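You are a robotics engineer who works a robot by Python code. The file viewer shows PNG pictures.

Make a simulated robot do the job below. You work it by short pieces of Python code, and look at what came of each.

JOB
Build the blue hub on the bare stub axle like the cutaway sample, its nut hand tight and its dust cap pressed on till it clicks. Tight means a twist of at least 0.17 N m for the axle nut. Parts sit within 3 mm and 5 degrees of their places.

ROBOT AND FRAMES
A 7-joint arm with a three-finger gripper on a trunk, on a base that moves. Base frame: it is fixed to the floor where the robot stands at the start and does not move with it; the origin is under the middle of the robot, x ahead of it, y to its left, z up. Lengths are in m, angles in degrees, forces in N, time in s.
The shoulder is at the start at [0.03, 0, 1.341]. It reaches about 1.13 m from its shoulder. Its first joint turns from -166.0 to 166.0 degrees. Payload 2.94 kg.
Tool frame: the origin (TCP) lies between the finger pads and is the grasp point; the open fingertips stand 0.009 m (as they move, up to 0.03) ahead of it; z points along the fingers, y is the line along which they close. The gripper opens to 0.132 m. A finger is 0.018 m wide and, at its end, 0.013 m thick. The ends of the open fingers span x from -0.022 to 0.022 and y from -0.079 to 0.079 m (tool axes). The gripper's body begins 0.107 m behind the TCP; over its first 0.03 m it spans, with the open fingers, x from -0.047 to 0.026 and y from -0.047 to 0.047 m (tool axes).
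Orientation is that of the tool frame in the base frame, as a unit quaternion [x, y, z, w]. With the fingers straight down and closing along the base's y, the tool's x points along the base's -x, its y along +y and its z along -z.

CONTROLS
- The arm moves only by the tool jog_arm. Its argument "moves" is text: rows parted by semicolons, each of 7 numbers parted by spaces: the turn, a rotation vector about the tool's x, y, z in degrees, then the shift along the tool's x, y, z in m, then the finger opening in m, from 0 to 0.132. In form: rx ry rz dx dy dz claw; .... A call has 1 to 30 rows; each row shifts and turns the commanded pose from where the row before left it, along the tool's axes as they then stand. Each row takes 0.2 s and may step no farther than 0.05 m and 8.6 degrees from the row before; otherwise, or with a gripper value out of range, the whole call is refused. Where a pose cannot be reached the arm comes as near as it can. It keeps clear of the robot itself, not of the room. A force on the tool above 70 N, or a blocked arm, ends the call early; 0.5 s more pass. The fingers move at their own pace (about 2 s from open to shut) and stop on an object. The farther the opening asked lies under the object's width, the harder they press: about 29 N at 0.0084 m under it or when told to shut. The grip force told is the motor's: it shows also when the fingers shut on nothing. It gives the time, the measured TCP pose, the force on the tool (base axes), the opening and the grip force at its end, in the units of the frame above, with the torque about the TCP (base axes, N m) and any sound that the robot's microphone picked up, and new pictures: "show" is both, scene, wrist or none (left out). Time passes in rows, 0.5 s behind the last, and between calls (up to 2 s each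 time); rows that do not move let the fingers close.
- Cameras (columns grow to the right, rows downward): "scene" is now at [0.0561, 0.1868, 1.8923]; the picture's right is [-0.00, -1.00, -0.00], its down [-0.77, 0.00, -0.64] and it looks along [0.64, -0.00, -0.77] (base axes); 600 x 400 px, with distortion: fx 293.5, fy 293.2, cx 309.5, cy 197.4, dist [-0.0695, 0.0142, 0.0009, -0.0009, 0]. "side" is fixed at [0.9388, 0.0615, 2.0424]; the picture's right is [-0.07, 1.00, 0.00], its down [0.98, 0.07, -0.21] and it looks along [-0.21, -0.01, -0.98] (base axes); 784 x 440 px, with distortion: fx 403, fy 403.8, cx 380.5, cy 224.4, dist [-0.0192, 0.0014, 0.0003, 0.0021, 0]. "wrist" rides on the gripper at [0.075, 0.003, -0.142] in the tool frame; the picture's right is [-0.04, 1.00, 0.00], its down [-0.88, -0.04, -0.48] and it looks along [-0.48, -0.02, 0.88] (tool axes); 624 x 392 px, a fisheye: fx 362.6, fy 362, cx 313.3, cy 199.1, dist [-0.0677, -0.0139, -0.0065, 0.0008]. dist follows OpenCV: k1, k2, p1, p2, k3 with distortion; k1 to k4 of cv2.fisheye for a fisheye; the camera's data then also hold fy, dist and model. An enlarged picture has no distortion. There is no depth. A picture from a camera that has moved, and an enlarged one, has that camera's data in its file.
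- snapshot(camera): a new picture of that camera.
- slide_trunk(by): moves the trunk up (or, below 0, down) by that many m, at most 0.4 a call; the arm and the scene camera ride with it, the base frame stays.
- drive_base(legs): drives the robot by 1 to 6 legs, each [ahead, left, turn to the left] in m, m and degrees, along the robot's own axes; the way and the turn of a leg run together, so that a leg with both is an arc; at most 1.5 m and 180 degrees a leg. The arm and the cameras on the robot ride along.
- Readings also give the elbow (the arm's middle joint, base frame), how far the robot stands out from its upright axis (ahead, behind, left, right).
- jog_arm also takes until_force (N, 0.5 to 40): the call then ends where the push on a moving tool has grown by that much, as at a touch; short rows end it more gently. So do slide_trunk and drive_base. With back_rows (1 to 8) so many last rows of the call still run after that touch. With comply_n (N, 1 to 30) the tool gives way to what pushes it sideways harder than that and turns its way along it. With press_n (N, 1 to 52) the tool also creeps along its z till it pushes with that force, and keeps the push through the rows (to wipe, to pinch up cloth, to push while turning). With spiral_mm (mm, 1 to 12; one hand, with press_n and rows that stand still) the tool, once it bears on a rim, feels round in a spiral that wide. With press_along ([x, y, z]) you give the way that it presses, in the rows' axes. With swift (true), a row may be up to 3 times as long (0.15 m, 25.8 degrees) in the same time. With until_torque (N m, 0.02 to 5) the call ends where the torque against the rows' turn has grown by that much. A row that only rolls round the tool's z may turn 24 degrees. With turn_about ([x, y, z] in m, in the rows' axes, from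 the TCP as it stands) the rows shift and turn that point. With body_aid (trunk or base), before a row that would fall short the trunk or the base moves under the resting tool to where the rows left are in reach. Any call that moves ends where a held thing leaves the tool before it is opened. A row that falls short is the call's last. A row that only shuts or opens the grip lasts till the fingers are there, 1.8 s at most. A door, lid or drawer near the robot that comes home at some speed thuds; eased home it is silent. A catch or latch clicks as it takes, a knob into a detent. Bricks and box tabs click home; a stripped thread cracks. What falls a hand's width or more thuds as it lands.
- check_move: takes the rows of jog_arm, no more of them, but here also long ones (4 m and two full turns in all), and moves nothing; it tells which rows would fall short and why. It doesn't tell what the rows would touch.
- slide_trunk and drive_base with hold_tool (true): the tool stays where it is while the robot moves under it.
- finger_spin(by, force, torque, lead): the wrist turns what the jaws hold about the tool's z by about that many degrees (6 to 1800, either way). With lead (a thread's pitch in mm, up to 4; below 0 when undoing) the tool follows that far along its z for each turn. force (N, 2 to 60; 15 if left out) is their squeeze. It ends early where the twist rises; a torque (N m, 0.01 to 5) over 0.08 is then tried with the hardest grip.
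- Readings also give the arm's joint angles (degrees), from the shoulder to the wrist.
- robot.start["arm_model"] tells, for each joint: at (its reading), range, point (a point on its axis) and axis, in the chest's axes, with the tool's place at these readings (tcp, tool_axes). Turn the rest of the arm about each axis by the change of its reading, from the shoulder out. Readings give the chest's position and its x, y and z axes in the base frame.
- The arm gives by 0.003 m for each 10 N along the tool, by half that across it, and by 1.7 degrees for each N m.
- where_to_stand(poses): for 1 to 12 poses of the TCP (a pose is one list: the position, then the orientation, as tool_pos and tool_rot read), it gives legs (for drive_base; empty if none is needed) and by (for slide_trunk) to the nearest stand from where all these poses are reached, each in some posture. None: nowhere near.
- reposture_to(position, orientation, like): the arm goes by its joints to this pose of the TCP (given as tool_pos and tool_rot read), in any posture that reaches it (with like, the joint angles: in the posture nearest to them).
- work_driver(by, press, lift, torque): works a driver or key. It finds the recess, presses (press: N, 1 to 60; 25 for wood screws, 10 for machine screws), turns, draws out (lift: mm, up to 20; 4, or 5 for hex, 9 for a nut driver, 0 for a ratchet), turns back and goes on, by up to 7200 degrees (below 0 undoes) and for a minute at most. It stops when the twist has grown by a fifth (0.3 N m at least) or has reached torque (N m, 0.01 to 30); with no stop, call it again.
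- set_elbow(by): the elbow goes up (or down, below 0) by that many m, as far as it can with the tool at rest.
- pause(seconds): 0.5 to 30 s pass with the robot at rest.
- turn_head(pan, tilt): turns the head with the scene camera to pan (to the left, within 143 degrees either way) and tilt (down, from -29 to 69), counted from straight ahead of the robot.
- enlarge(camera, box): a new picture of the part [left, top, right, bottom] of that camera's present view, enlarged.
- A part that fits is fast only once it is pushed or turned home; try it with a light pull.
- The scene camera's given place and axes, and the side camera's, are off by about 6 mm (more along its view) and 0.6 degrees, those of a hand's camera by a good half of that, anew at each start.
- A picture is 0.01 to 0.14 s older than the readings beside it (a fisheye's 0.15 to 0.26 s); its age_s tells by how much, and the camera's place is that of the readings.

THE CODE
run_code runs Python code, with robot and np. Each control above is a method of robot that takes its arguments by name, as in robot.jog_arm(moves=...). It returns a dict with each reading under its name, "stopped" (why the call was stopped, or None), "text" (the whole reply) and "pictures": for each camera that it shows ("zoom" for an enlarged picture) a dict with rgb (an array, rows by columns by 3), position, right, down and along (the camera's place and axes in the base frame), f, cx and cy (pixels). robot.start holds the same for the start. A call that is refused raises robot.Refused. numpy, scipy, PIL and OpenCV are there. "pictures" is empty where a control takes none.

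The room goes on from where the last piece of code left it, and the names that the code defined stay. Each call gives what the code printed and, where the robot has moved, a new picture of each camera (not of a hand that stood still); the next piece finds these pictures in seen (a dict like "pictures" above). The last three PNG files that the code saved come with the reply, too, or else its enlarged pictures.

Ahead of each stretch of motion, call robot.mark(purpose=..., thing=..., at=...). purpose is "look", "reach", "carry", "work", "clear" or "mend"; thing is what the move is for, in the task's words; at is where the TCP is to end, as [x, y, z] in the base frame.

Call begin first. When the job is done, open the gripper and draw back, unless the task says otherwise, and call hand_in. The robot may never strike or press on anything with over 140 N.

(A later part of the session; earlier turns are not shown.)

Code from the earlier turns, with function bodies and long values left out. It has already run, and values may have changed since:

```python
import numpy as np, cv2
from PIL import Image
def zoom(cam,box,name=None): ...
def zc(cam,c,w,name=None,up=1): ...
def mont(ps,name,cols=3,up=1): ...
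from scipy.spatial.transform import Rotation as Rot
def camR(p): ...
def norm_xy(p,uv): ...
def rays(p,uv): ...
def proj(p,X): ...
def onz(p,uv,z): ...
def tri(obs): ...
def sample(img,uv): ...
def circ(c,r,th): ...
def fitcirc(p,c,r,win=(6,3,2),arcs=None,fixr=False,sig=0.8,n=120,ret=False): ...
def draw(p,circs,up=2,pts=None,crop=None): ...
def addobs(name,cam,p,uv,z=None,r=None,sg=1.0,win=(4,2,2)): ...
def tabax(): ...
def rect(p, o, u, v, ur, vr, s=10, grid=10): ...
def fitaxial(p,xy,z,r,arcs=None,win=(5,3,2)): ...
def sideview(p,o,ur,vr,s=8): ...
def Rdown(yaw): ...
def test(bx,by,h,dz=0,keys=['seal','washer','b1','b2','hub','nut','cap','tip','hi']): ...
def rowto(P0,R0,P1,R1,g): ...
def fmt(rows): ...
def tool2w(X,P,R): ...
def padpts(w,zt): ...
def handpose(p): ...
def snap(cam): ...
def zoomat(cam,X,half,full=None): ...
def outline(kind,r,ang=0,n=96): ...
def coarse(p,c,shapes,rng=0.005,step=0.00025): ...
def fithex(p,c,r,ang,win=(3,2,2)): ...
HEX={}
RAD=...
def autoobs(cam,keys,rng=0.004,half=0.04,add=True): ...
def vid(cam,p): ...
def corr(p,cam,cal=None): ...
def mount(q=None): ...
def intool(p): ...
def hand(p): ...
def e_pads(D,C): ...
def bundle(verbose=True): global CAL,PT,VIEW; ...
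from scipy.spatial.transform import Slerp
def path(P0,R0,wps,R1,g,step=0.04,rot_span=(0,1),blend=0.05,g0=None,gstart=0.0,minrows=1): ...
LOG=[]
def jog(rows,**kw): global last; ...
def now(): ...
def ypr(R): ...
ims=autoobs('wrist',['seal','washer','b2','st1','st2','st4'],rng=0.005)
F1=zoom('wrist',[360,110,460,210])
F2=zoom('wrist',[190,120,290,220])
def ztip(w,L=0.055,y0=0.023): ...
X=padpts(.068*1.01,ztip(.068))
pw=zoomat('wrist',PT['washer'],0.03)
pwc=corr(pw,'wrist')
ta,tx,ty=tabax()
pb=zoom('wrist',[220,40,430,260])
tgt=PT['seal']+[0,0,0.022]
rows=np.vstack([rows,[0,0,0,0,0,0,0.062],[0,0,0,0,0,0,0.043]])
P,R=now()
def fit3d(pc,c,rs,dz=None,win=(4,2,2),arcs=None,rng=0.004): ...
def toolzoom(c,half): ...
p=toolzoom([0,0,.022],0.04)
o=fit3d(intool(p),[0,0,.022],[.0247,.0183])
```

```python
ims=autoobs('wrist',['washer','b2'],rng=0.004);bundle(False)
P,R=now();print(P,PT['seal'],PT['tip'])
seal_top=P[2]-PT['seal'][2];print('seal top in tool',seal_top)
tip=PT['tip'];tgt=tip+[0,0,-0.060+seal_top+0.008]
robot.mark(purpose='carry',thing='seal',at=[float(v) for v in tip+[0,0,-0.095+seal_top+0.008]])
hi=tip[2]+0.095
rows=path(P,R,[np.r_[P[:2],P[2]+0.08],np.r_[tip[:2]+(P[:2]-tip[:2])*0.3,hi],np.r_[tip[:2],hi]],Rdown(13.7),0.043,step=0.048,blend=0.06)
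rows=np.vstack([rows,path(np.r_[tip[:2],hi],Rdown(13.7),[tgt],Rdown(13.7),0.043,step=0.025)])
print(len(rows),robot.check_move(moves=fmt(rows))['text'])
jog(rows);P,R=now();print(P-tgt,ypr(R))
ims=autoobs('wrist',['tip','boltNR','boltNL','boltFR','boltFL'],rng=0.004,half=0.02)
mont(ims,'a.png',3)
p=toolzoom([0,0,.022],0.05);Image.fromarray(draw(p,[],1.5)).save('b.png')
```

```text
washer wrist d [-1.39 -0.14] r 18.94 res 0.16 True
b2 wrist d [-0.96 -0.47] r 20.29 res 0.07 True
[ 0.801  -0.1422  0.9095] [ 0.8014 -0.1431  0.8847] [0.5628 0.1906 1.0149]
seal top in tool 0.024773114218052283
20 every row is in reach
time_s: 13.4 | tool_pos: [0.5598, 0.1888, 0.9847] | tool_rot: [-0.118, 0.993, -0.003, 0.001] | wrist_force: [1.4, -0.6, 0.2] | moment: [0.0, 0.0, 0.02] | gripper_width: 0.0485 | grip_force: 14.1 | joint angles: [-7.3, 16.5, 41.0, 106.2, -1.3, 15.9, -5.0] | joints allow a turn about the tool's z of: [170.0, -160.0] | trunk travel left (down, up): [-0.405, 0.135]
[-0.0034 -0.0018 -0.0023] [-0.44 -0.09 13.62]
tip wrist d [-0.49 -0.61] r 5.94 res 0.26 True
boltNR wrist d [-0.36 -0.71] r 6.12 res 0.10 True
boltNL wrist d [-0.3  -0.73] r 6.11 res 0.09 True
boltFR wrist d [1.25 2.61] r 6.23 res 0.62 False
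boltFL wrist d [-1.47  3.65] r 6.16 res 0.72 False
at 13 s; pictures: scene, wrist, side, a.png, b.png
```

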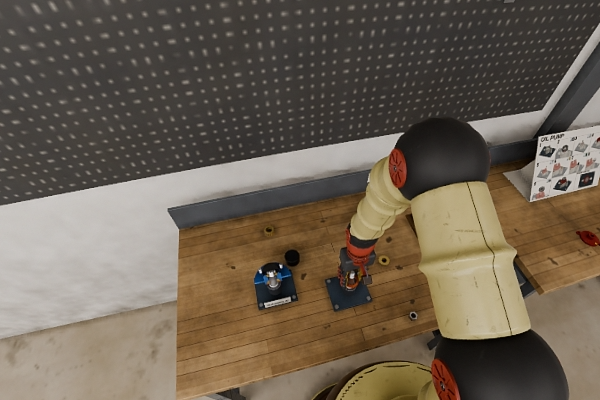

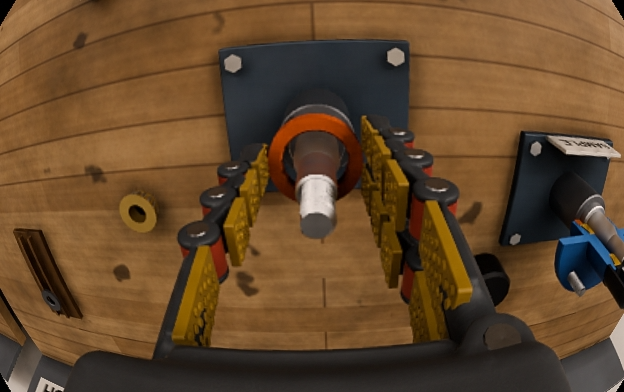

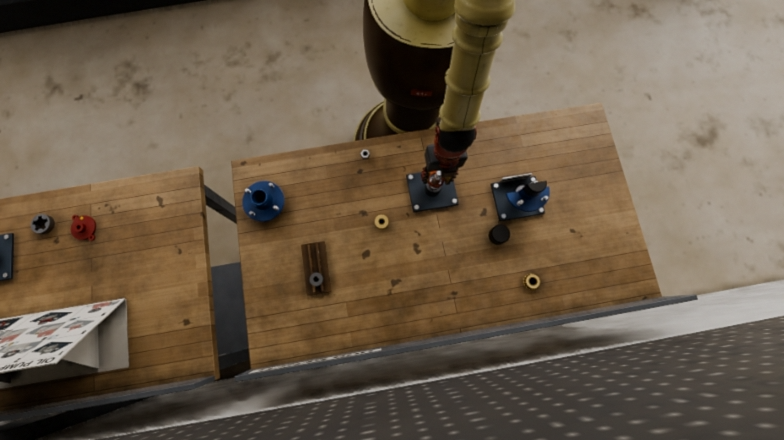

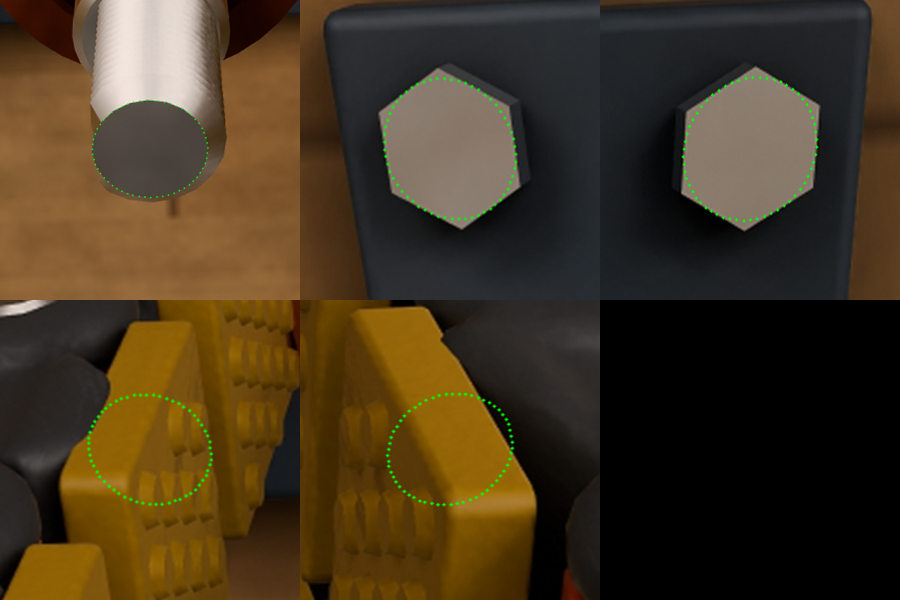

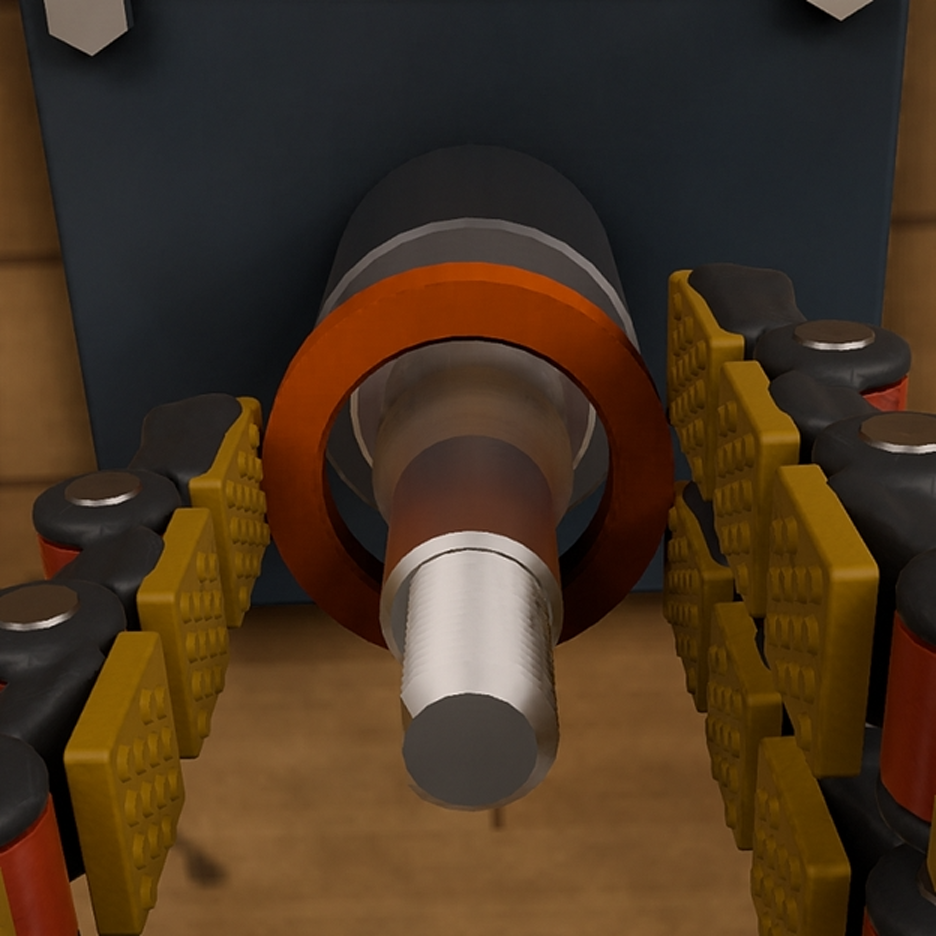

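```python
bundle(False);P,R=now();print(P,PT['tip'],mount()[0])
pt=intool(p)
c1,r1,e1=fitcirc(pt,[-.0007,0,seal_top],0.0247,(4,2,2),[(100,140),(220,260),(40,80),(280,320)])
c2,r2,e2=fitcirc(pt,[-.0007,0,seal_top+.008],0.0247,(4,2,2),[(-55,55)],fixr=True)
print(c1*1e3,r1,e1,c2*1e3,r2,e2)
off=np.array([-0.0006,0.0001,0])
tip=PT['tip'];tgt=tip+[0,0,-0.0957+seal_top+0.008]-Rdown(13.7).apply(off)
rows=path(P,R,[tgt+[0,0,0.016],tgt+[0,0,-0.003]],Rot.from_rotvec((Rdown(13.7)*R.inv()).as_rotvec()*0.6)*R,0.043,step=0.005,blend=0.008)
print(len(rows))
jog(rows,until_force=6,comply_n=3);P,R=now();print(P-tgt,ypr(R))
ims=autoobs('wrist',['tip','boltNR','boltNL'],rng=0.004,half=0.02)
p=toolzoom([0,0,.022],0.05);Image.fromarray(draw(p,[],1.5)).save('b.png')
mont([zoomat('scene',tip-[0,0,.09],0.05),zoomat('side',tip-[0,0,.09],0.05)],'a.png',2)
```

```text
[0.5596 0.1892 0.9855] [0.5626 0.1904 1.0149] [ 0.0714  0.0031 -0.1452]
[-0.1919  0.0464 24.7731] 0.024715694992060715 0.46809241028175963 [-0.9703  0.0617 32.7731] 0.0247 0.16338961497402288
9
time_s: 15.7 | tool_pos: [0.5636, 0.1892, 0.947] | tool_rot: [-0.124, 0.992, 0.001, 0.001] | wrist_force: [-0.2, 0.1, 0.6] | moment: [0.0, 0.02, 0.01] | gripper_width: 0.0479 | grip_force: 13.3 | joint angles: [-7.2, 21.0, 42.7, 103.2, 0.5, 12.8, -7.4] | joints allow a turn about the tool's z of: [180.0, -160.0] | trunk travel left (down, up): [-0.405, 0.135]
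[ 0.0016  0.0009 -0.0034] [ 0.12 -0.15 14.14]
tip wrist d [-0.22  0.87] r 5.87 res 0.22 True
boltNR wrist d [0.52 1.59] r 6.08 res 0.13 True
boltNL wrist d [0.7  1.04] r 6.08 res 0.13 True
at 16 s; pictures: scene, wrist, side, b.png, a.png
```

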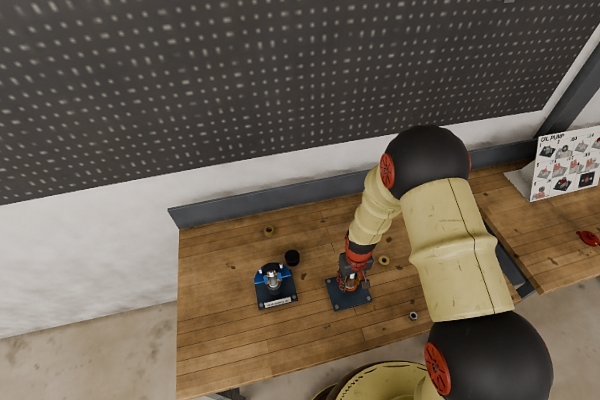

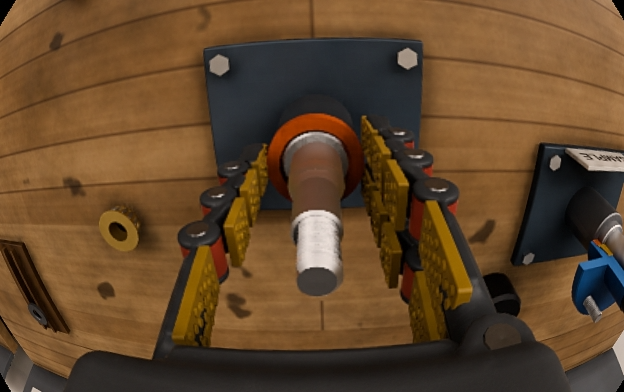

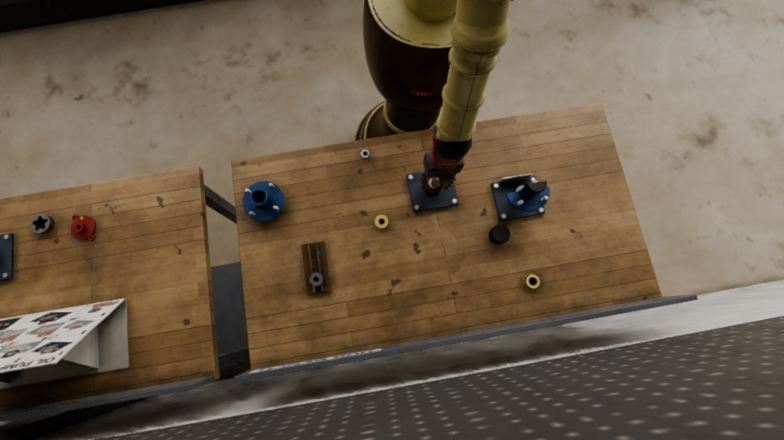

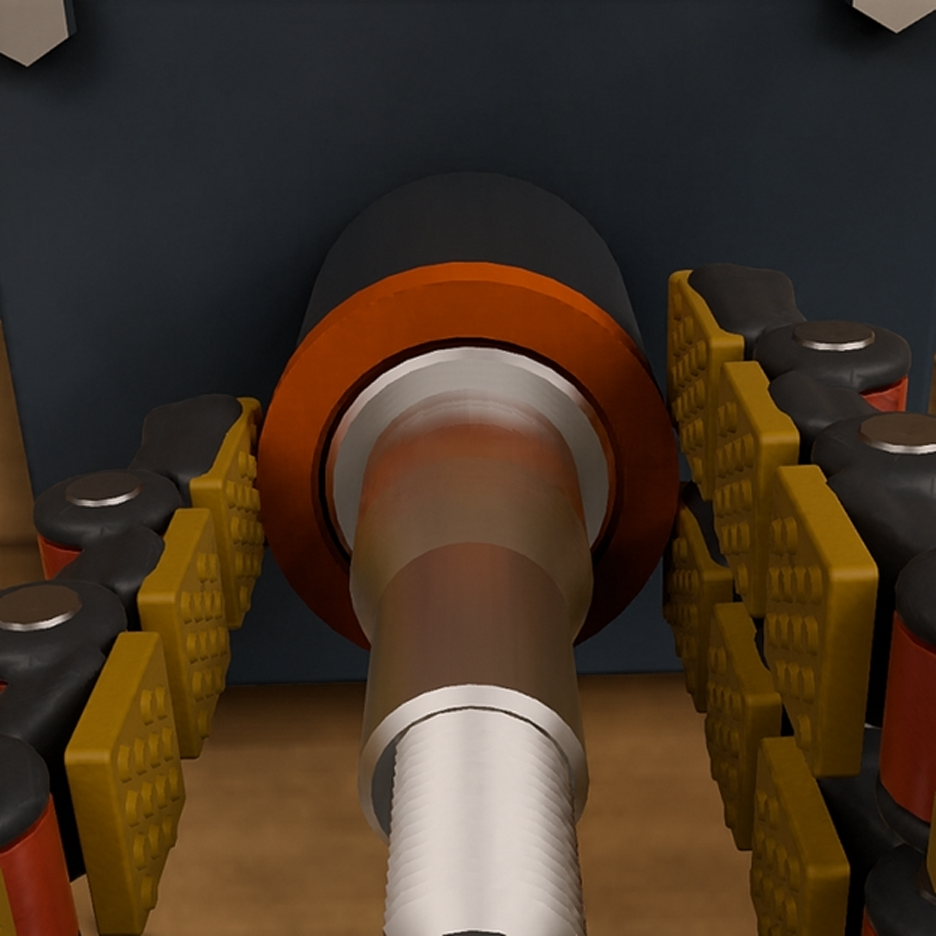

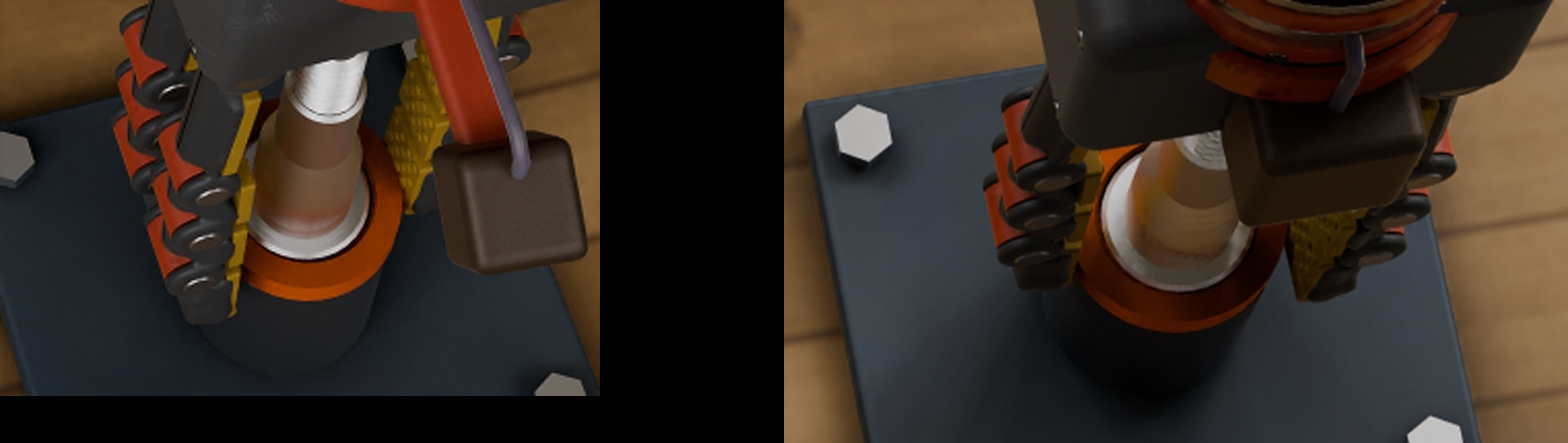

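```python
bundle(False);tip=PT['tip'];P,R=now();print(P,tip)
pc=corr(p,'wrist');ps=corr(zoomat('scene',tip-[0,0,.09],0.04),'scene');pd=corr(zoomat('side',tip-[0,0,.09],0.04),'side')
C=[(tip-[0,0,.0875],.0247),(tip-[0,0,.0955],.0247),(tip-[0,0,.0875],.016)]
Image.fromarray(draw(pc,C,1.5)).save('a.png');mont([draw(ps,C,1.3),draw(pd,C,1.3)],'b.png',2)
print(fitcirc(pc,tip-[0,0,.0875],.0247,(4,2,2),[(60,130),(260,330)]))
print(robot.pause(seconds=0.5)['text']) if False else None
```

```text
[0.5631 0.1902 0.9492] [0.5629 0.1908 1.0145]
(array([0.5633, 0.1904, 0.927 ]), np.float64(0.02472441326298262), np.float64(0.25080273218274873))
at 16 s; pictures: a.png
```

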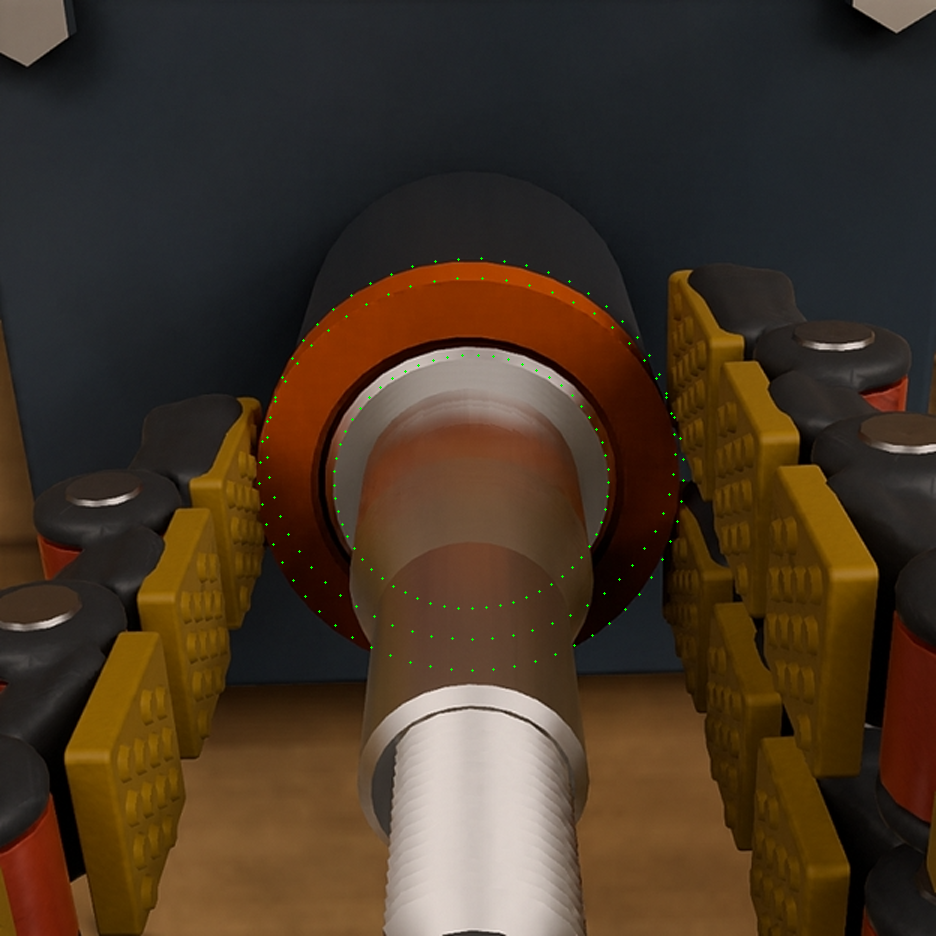

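```python
sd0=corr(robot.start['pictures']['side'],'side')
print('far edge',onz(sd0,[(661,297),(252,369)],0.86)@tx,'b1',PT['b1']@tx)
hi=tip[2]+0.065
robot.mark(purpose='clear',thing='seal',at=[float(P[0]),float(P[1]),float(hi)])
jog([[0,0,0,0,0,0,0.066]])
tgt=PT['b1']+[0,0,0.06]
robot.mark(purpose='reach',thing='inner bearing',at=[float(v) for v in PT['b1']+[0,0,0.015]])
rows=path(P,R,[np.r_[P[:2],hi+0.02],tgt+[0,0,0.09],tgt],Rdown(13.7),0.066,step=0.045,blend=0.04)
print(len(rows),robot.check_move(moves=fmt(rows))['text'])
jog(rows);P,R=now();print(P-tgt,ypr(R))
ims=autoobs('wrist',['b1'],rng=0.005,half=0.035)
p=zoomat('wrist',PT['b1'],0.04);o=fit3d(corr(p,'wrist'),PT['b1'],[.0197,.013])
Image.fromarray(draw(corr(p,'wrist'),[(a,b) for a,b,_ in o],1.5)).save('a.png')
```

```text
far edge [1.0194 1.0183] b1 0.9123049957280018
time_s: 17.2 | tool_pos: [0.5637, 0.1892, 0.9471] | tool_rot: [-0.124, 0.992, 0.0, 0.0] | wrist_force: [-0.3, -1.1, -0.3] | mean force: [0.08, 0.33, -0.24] | moment: [0.02, -0.03, 0.02] | gripper_width: 0.0655 | grip_force: 0.0 | joint angles: [-7.2, 21.1, 42.6, 103.2, 0.2, 12.9, -7.0] | joints allow a turn about the tool's z of: [180.0, -160.0] | trunk travel left (down, up): [-0.405, 0.135]
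16 every row is in reach
time_s: 21.6 | tool_pos: [0.821, 0.4876, 0.9355] | tool_rot: [-0.119, 0.993, 0.001, 0.0] | wrist_force: [0.0, -0.2, -0.3] | moment: [0.04, 0.02, 0.01] | gripper_width: 0.0655 | grip_force: 0.1 | joint angles: [-27.0, 62.5, 17.3, 50.1, 0.1, 49.7, 13.3] | joints allow a turn about the tool's z of: [150.0, -180.0] | trunk travel left (down, up): [-0.405, 0.135]
[ 0.0006 -0.0025 -0.0009] [ 0.06 -0.   13.69]
b1 wrist d [ 0.18 -0.3 ] r 19.52 res 0.12 True
  r0 19.70 r 19.48 res 0.13 at given z [819.2267 490.6031 876.5309] by size [820.0237 490.7873 874.1888]
  r0 13.00 r 12.72 res 0.12 at given z [819.238  490.6104 876.5309] by size [820.7651 490.9634 872.0439]
at 22 s; pictures: scene, wrist, side, a.png
```

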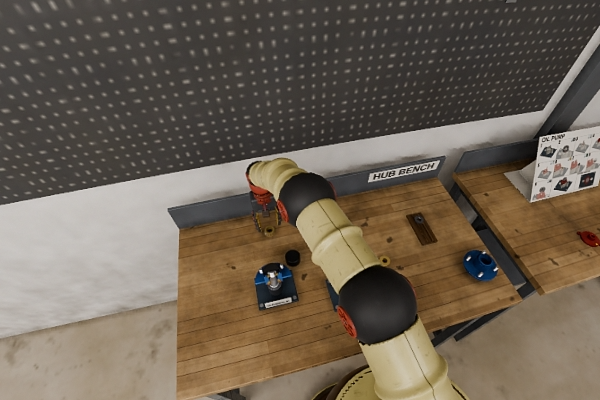

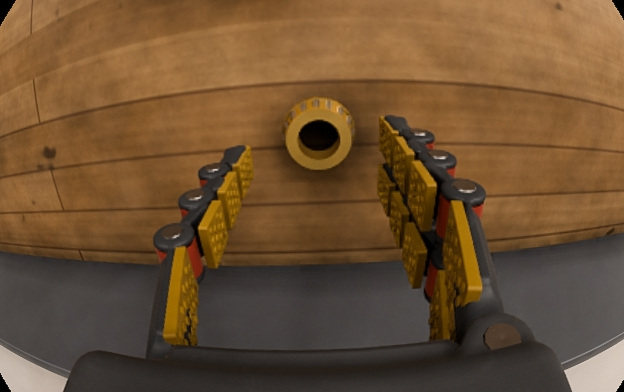

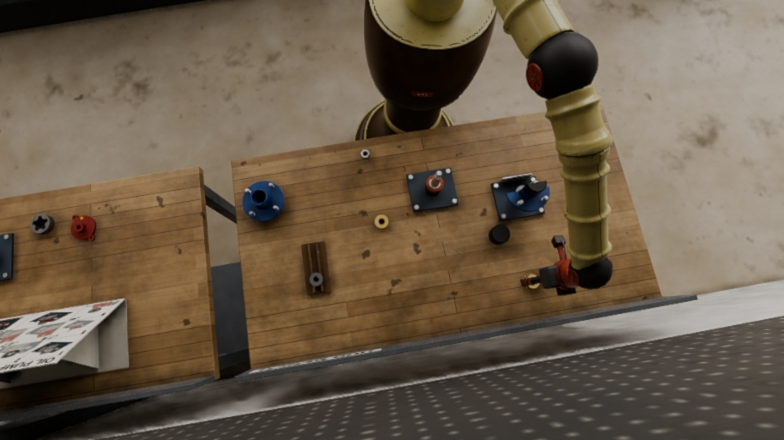

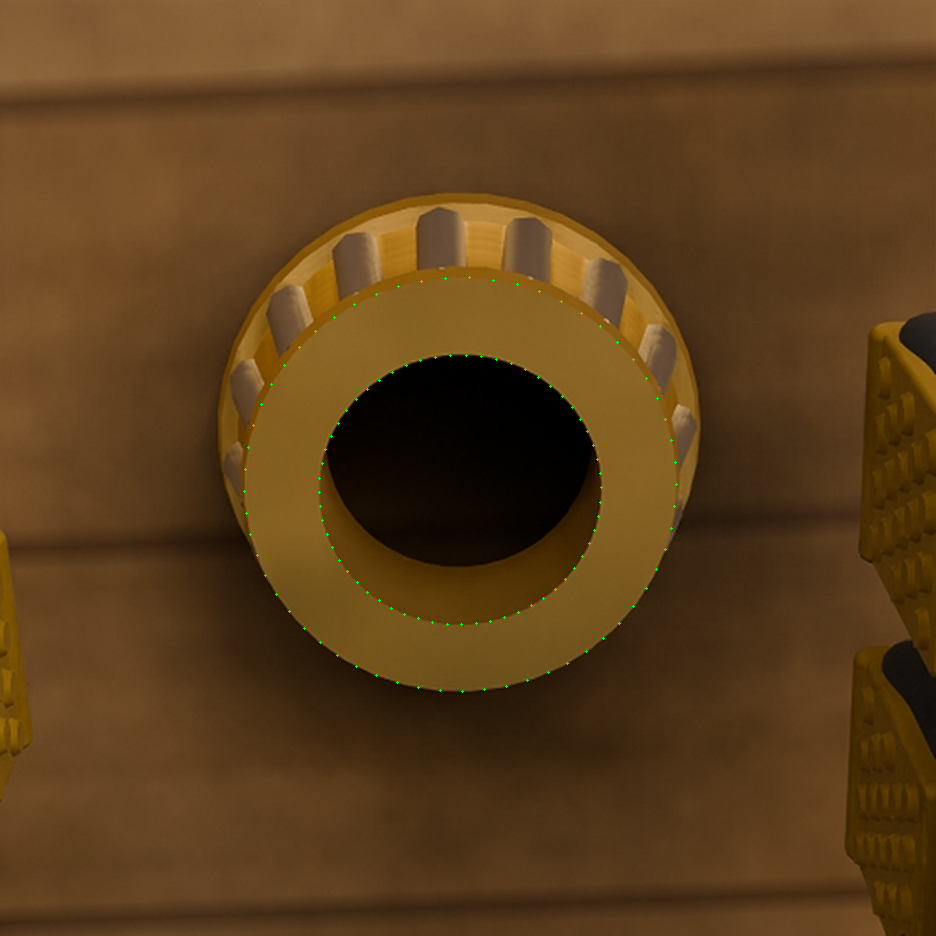

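```python
RAD['b1']=[.0195,.01273]
bundle(False);P,R=now();tgt=PT['b1']+[0,0,0.015]
rows=path(P,R,[tgt],Rdown(13.7),0.058,step=0.02)
rows=np.vstack([rows,[0,0,0,0,0,0,0.058],[0,0,0,0,0,0,0.039]])
jog(rows);P,R=now();print(P-tgt,ypr(R))
p=toolzoom([0,0,.018],0.04);o=fit3d(intool(p),[0,0,.015],RAD['b1'])
Image.fromarray(draw(intool(p),[(a,b) for a,b,_ in o],1.5,padpts(last['gripper_width'],ztip(last['gripper_width'])))).save('a.png')
```

```text
time_s: 23.7 | tool_pos: [0.8195, 0.4906, 0.8899] | tool_rot: [-0.12, 0.993, 0.0, -0.002] | wrist_force: [-0.4, 0.5, -0.5] | mean force: [0.16, 0.09, -0.1] | moment: [0.01, 0.02, 0.01] | gripper_width: 0.0443 | grip_force: 16.3 | joint angles: [-27.3, 67.4, 17.0, 46.9, 0.0, 48.4, 13.6] | joints allow a turn about the tool's z of: [150.0, -180.0] | trunk travel left (down, up): [-0.405, 0.135]
[-0.0008  0.0005  0.0001] [-0.02  0.17 13.69]
  r0 19.50 r 19.50 res 0.13 at given z [-0.3317  0.0497 15.    ] by size [-0.3417  0.0492 15.0223]
  r0 12.73 r 12.73 res 0.13 at given z [-0.3335  0.0431 15.    ] by size [-0.3248  0.0435 14.9807]
at 24 s; pictures: scene, wrist, side, a.png
```

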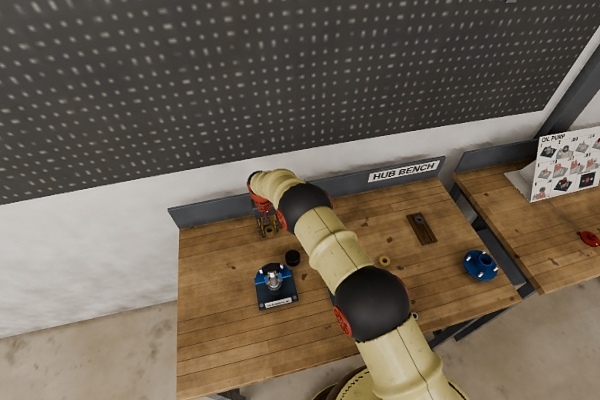

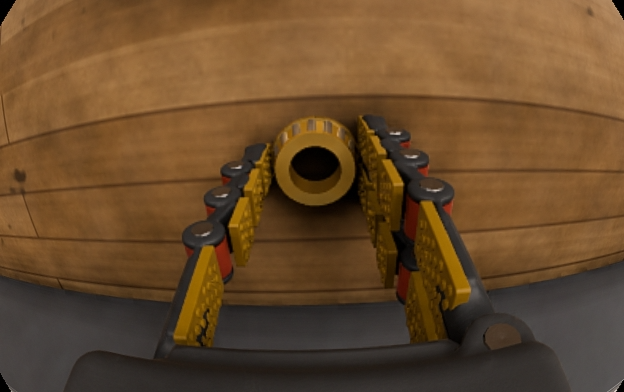

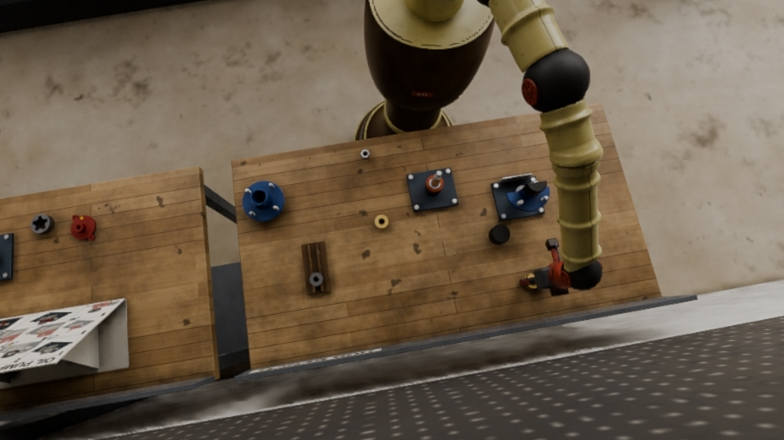

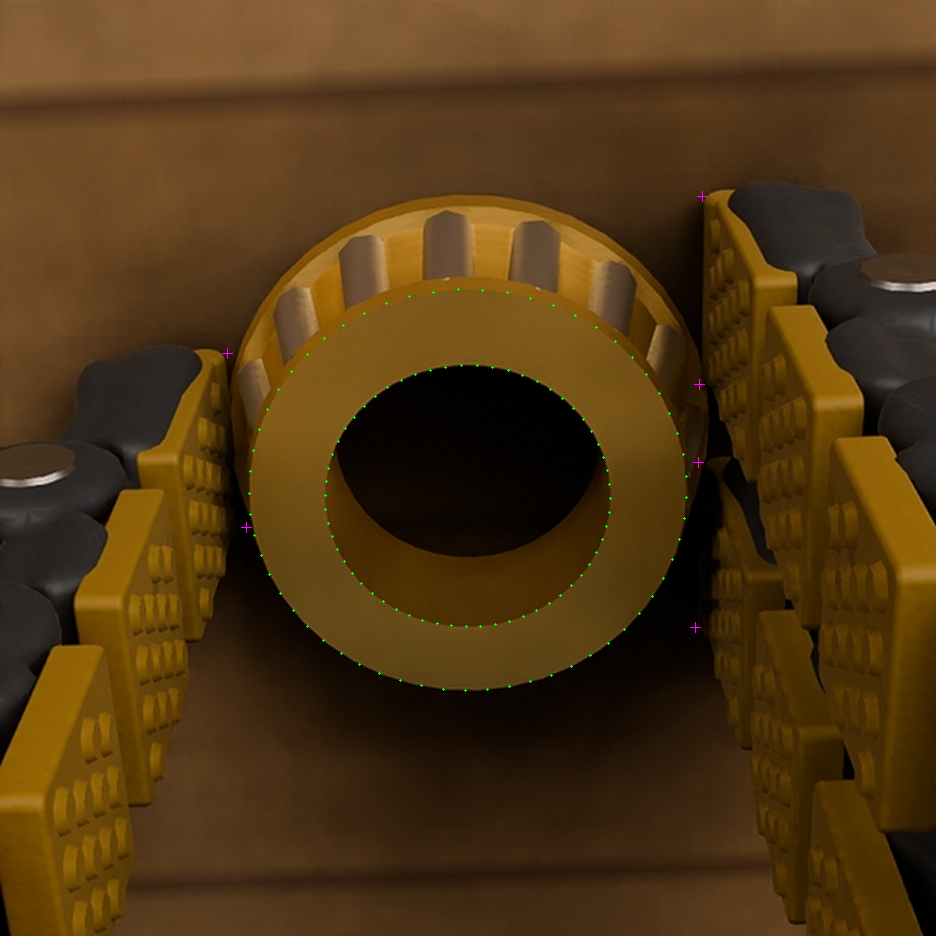

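```python
tip=PT['tip'];tgt=tip+[0,0,0.031+0.010]
robot.mark(purpose='carry',thing='inner bearing',at=[float(v) for v in tip+[0,0,-0.0875+0.031]])
hi=tip[2]+0.075
rows=path(P,R,[np.r_[P[:2],P[2]+0.10],np.r_[tip[:2]+(P[:2]-tip[:2])*0.4,hi],np.r_[tip[:2],hi],tgt],Rdown(13.7),0.039,step=0.042,blend=0.06)
print(len(rows),robot.check_move(moves=fmt(rows))['text'])
jog(rows);P,R=now();print(P-tgt,ypr(R))
for k in HEX: HEX[k]=(0.00612,HEX[k][1])
HEX['sNR']=HEX['sNL']=HEX['boltNR'];RAD['tip']=[0.00595];RAD['b2']=[.0204,.0097];RAD['washer']=[.01905]
ims=autoobs('wrist',['boltNR','boltNL','sNR','b2','washer'],rng=0.004,half=0.03)
p=toolzoom([0,0,.018],0.04);o=fit3d(intool(p),[0,0,.015],RAD['b1'])
bundle(False);P,R=now();tip=PT['tip'];print(P-tip,ypr(R))
Image.fromarray(draw(corr(p,'wrist'),[(tip,.006)],1.5)).save('a.png')
```

```text
15 every row is in reach
time_s: 27.9 | tool_pos: [0.5619, 0.1912, 1.0554] | tool_rot: [-0.119, 0.993, -0.003, -0.001] | wrist_force: [-0.2, 0.0, -1.9] | moment: [-0.04, -0.02, 0.04] | gripper_width: 0.0443 | grip_force: 16.1 | joint angles: [-7.6, 8.2, 38.8, 108.5, -0.6, 24.3, -5.5] | joints allow a turn about the tool's z of: [170.0, -160.0] | trunk travel left (down, up): [-0.405, 0.135]
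[-0.0003  0.0016  0.0006] [-0.27  0.02 13.67]
boltNR wrist d [0.18 0.47] r 6.11 res 0.09 True
boltNL wrist d [0.22 0.3 ] r 6.10 res 0.11 True
sNR wrist d [-0.14  0.08] r 6.12 res 0.12 True
b2 wrist d [-0.24  0.65] r 20.24 res 0.19 True
washer wrist d [-1.03  1.33] r 18.93 res 0.14 True
  r0 19.50 r 19.48 res 0.16 at given z [-0.2946  0.0231 15.    ] by size [-0.3637  0.0201 15.1544]
  r0 12.73 r 12.74 res 0.15 at given z [-0.3074  0.0272 15.    ] by size [-0.2627  0.0292 14.9001]
[-0.0006  0.0013  0.0423] [-0.28  0.02 13.67]
at 28 s; pictures: scene, wrist, side, a.png
```

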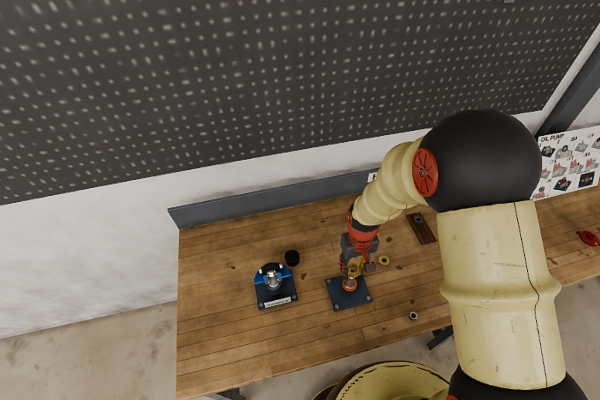

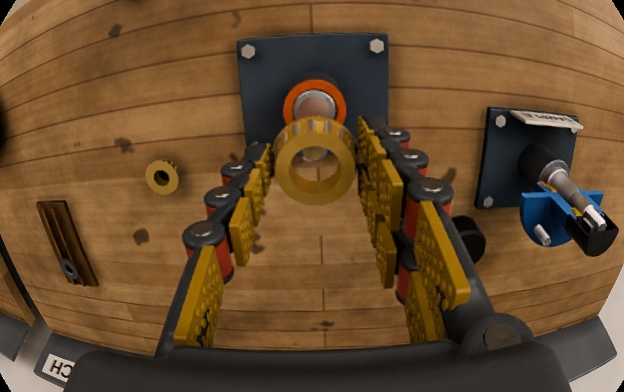

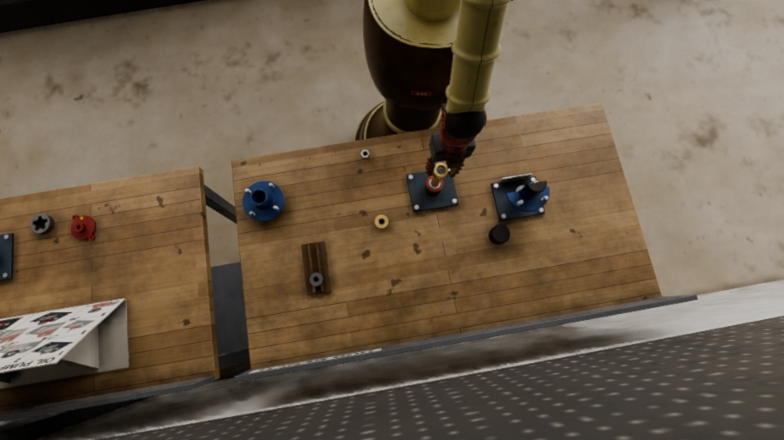

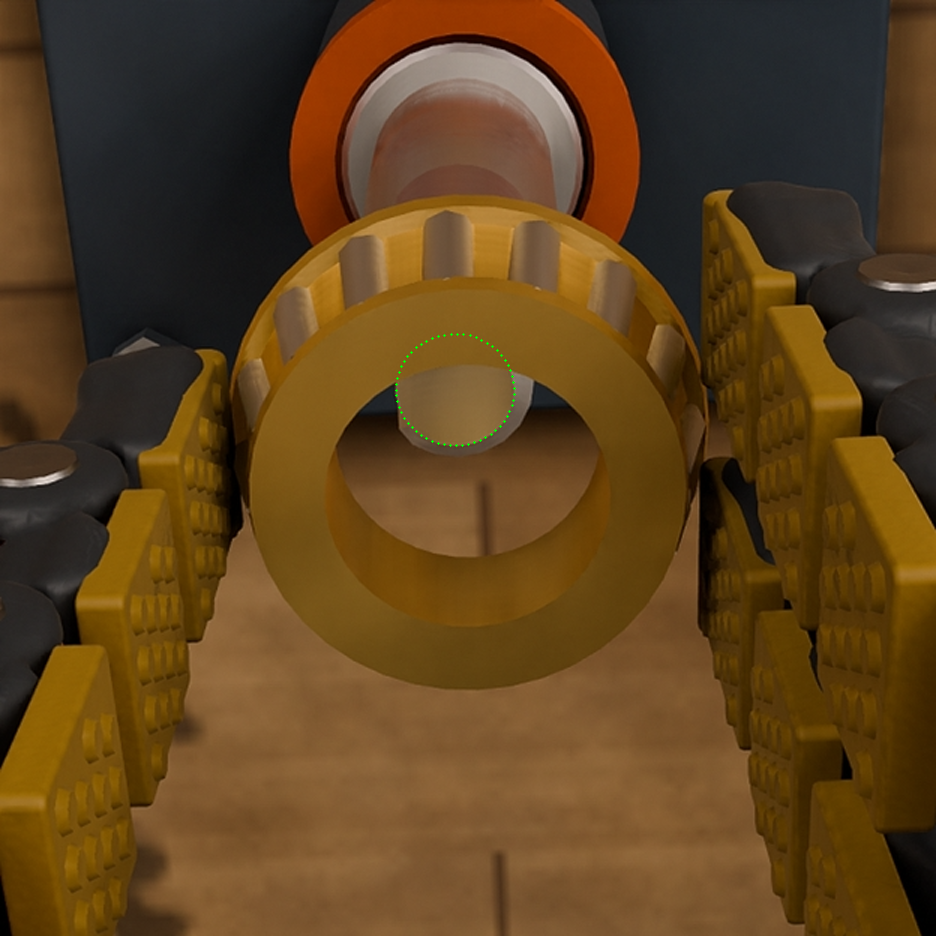

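```python
def part(R,R1,k=0.6): return Rot.from_rotvec((R1*R.inv()).as_rotvec()*k)*R
off=Rdown(13.7).apply([-0.0003,0,0])
rows=path(P,R,[tip-off+[0,0,0.031-0.005],tip-off+[0,0,0.031-0.048]],part(R,Rdown(13.7)),0.039,step=0.016,blend=0.008)
jog(rows)
ims=autoobs('wrist',['tip','boltNR','boltNL','sNR','b2'],rng=0.004,half=0.025)
bundle(False);P,R=now();tip=PT['tip'];print(P-tip,ypr(R))
tgt=tip-off+[0,0,0.031-0.0875]
rows=path(P,R,[tgt+[0,0,0.028],tgt-[0,0,0.002]],part(R,Rdown(13.7),.5),0.039,step=0.005,blend=0.005)
jog(rows,until_force=6,comply_n=3)
ims=autoobs('wrist',['tip','boltNR','boltNL','sNR','b2'],rng=0.004,half=0.025)
bundle(False);P,R=now();tip=PT['tip'];print(P-tip,ypr(R))
p=toolzoom([0,0,.018],0.045);pc=corr(p,'wrist')
o=fit3d(pc,tip-[0,0,.0715],[.0195],arcs=[(60,330)],rng=0);print(o[0][2]-tip)
Image.fromarray(draw(pc,[(tip-[0,0,.0715],.0195)],1.5)).save('a.png')
```

```text
time_s: 30.1 | tool_pos: [0.5622, 0.1916, 0.9955] | tool_rot: [-0.119, 0.993, -0.003, -0.001] | wrist_force: [-0.6, 0.0, -0.3] | moment: [-0.02, -0.02, 0.02] | gripper_width: 0.0443 | grip_force: 16.4 | joint angles: [-7.7, 14.2, 42.3, 105.5, -0.8, 17.8, -5.2] | joints allow a turn about the tool's z of: [170.0, -160.0] | trunk travel left (down, up): [-0.405, 0.135]
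tip wrist d [-0.76 -0.85] r 5.93 res 0.19 True
boltNR wrist d [-0.47 -0.61] r 6.10 res 0.11 True
boltNL wrist d [-0.57 -0.84] r 6.11 res 0.08 True
sNR wrist d [-0.85 -1.21] r 6.11 res 0.15 True
b2 wrist d [-0.83 -0.22] r 20.24 res 0.15 True
[-0.0006  0.0026 -0.0173] [-0.24 -0.03 13.73]
time_s: 32.6 | tool_pos: [0.5619, 0.1901, 0.9588] | tool_rot: [-0.119, 0.993, 0.001, 0.0] | wrist_force: [-0.5, -0.1, 0.0] | moment: [0.03, 0.0, 0.03] | gripper_width: 0.0443 | grip_force: 16.0 | joint angles: [-7.1, 18.5, 44.2, 102.8, 1.1, 14.3, -7.6] | joints allow a turn about the tool's z of: [180.0, -160.0] | trunk travel left (down, up): [-0.405, 0.135] | stopped in row 10: the force on the tool changed by as much as was asked; the commanded pose now lies on the row's line, as far along as the tool got
tip wrist d [0.89 0.28] r 5.98 res 0.25 True
boltNR wrist d [ 0.32 -0.23] r 6.12 res 0.10 True
boltNL wrist d [0.38 0.03] r 6.11 res 0.10 True
sNR wrist d [ 0.59 -0.22] r 6.10 res 0.10 True
b2 wrist d [ 0.43 -0.5 ] r 20.32 res 0.20 True
[-0.0004 -0.0006 -0.0546] [ 0.21 -0.09 13.64]
  r0 19.50 r 19.65 res 0.15 at given z [563.8125 190.4325 942.9028] by size [563.2617 190.3196 944.1526]
[ 0.0002 -0.0003 -0.0703]
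at 33 s; pictures: scene, wrist, side, a.png
```

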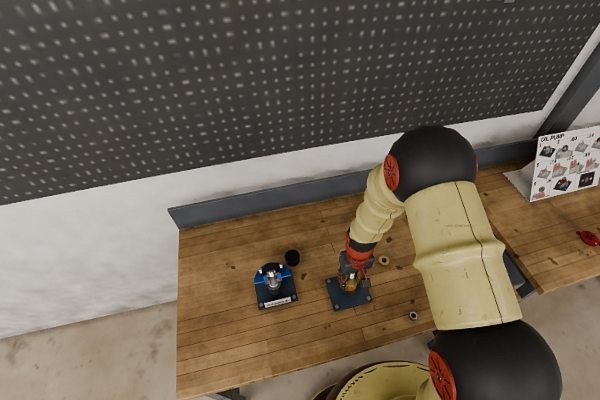

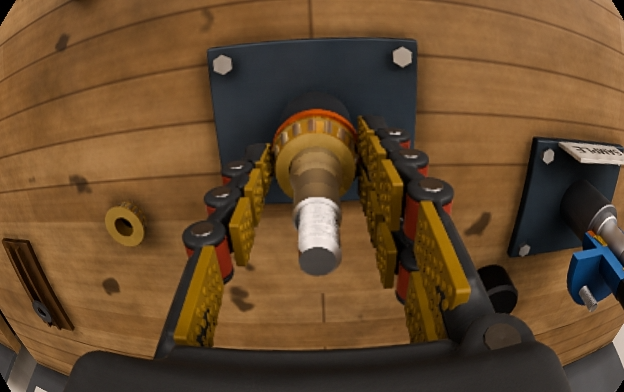

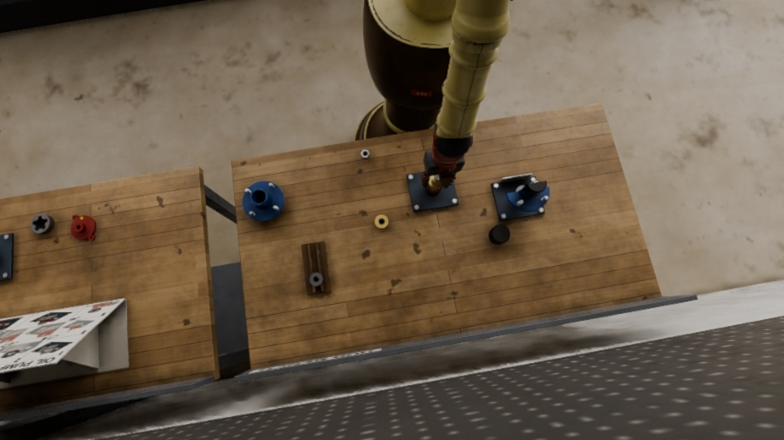

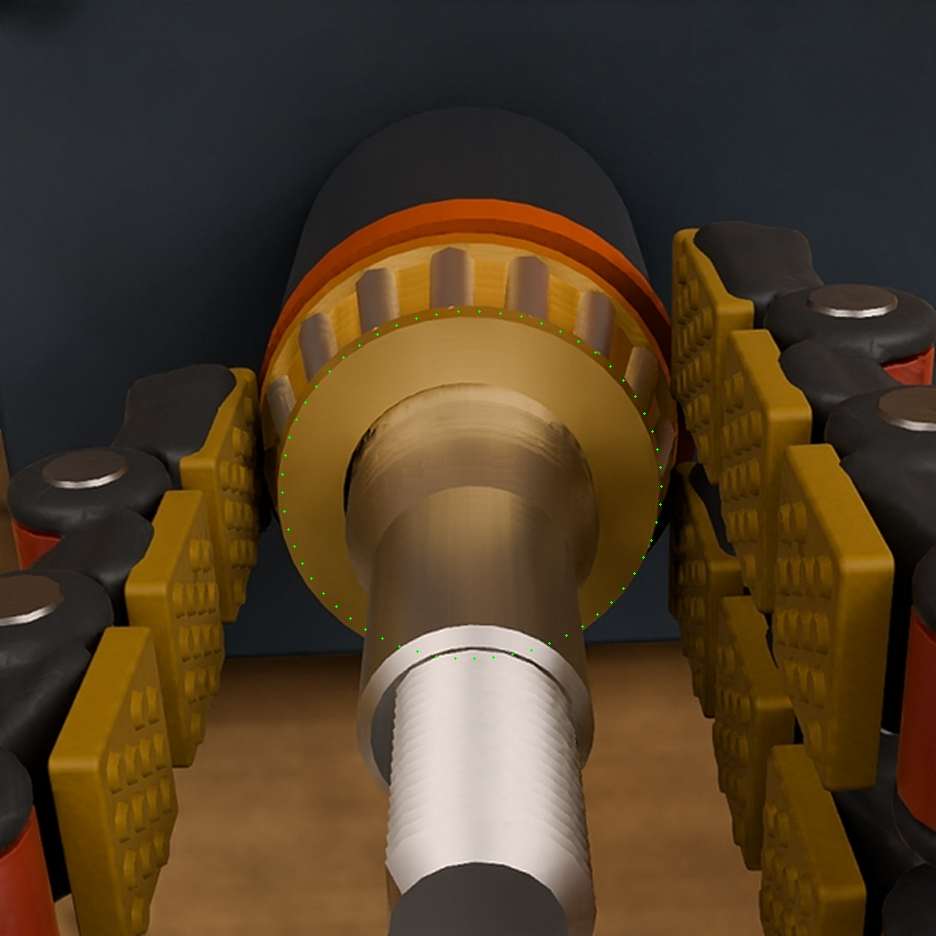

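```python
hi=tip[2]+0.065
robot.mark(purpose='clear',thing='inner bearing',at=[float(P[0]),float(P[1]),float(hi)])
jog([[0,0,0,0,0,0,0.058]])
hubc=np.mean([PT['st%d'%i] for i in (1,2,3,4)],0);hubc[2]=PT['b2'][2]-0.016+0.073
d=PT['st1']-PT['st3'];hyaw=np.degrees(np.arctan2(d[1],d[0]))-45;print(hubc,hyaw)
tgt=hubc+[0,0,0.055]
robot.mark(purpose='reach',thing='blue hub',at=[float(v) for v in hubc-[0,0,0.005]])
rows=path(P,R,[np.r_[P[:2],hi+0.02],tgt+[0,0,0.06],tgt],Rdown(hyaw),0.082,step=0.047,blend=0.04)
print(len(rows),robot.check_move(moves=fmt(rows))['text'])
jog(rows);P,R=now();print(P-tgt,ypr(R))
for i in (1,2,3,4): RAD['st%d'%i]=[.0041]
ims=autoobs('wrist',['st1','st2','st3','st4'],rng=0.004,half=0.02)
bundle(False);hubc[:2]=np.mean([PT['st%d'%i] for i in (1,2,3,4)],0)[:2]
p=zoomat('wrist',hubc,0.04);pc=corr(p,'wrist');o=fit3d(pc,hubc,[.0235,.0212],rng=0.002)
Image.fromarray(draw(pc,[(a,b) for a,b,_ in o],1.5)).save('a.png');print(hubc)
mont(ims,'b.png',4)
tip=PT['tip'];ps=corr(zoomat('scene',tip-[0,0,.07],0.05),'scene');pd=corr(zoomat('side',tip-[0,0,.07],0.04),'side')
C=[(tip-[0,0,.0715],.0195)]
mont([draw(ps,C,1.3),draw(pd,C,1.3)],'c.png',2)
```

```text
time_s: 33.6 | tool_pos: [0.562, 0.19, 0.9586] | tool_rot: [-0.119, 0.993, 0.001, 0.0] | wrist_force: [-0.4, 0.9, -0.8] | mean force: [-0.02, 0.32, 0.56] | moment: [0.04, -0.02, 0.03] | gripper_width: 0.0577 | grip_force: 0.2 | joint angles: [-7.1, 18.5, 44.1, 102.7, 0.8, 14.3, -7.3] | joints allow a turn about the tool's z of: [180.0, -160.0] | trunk travel left (down, up): [-0.405, 0.135]
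[ 0.6406 -0.3106  0.9324] 18.027454986347045
17 every row is in reach
time_s: 38.2 | tool_pos: [0.6416, -0.3108, 0.9851] | tool_rot: [-0.154, 0.988, 0.001, 0.001] | wrist_force: [-0.5, -0.3, -0.5] | moment: [0.0, 0.0, -0.04] | gripper_width: 0.0821 | grip_force: 0.0 | joint angles: [41.2, 42.1, 27.7, 69.8, 0.3, 40.2, -59.1] | joints allow a turn about the tool's z of: [230.0, -110.0] | trunk travel left (down, up): [-0.405, 0.135]
[-0.0001 -0.0012 -0.0022] [ 0.15 -0.11 17.66]
st1 wrist d [-1.51  0.49] r 3.99 res 0.25 True
st2 wrist d [-1.65  0.57] r 4.00 res 0.20 True
st3 wrist d [-1.71  0.86] r 4.13 res 0.29 True
st4 wrist d [-1.55  0.38] r 4.05 res 0.30 True
  r0 23.50 r 23.64 res 0.18 at given z [ 640.2011 -310.476   932.4474] by size [ 639.8051 -310.5978  933.6065]
  r0 21.20 r 21.10 res 0.21 at given z [ 640.2042 -310.4791  932.4474] by size [ 640.523  -310.3811  931.5144]
[ 0.6402 -0.3105  0.9324]
at 38 s; pictures: scene, wrist, side, a.png, b.png
```

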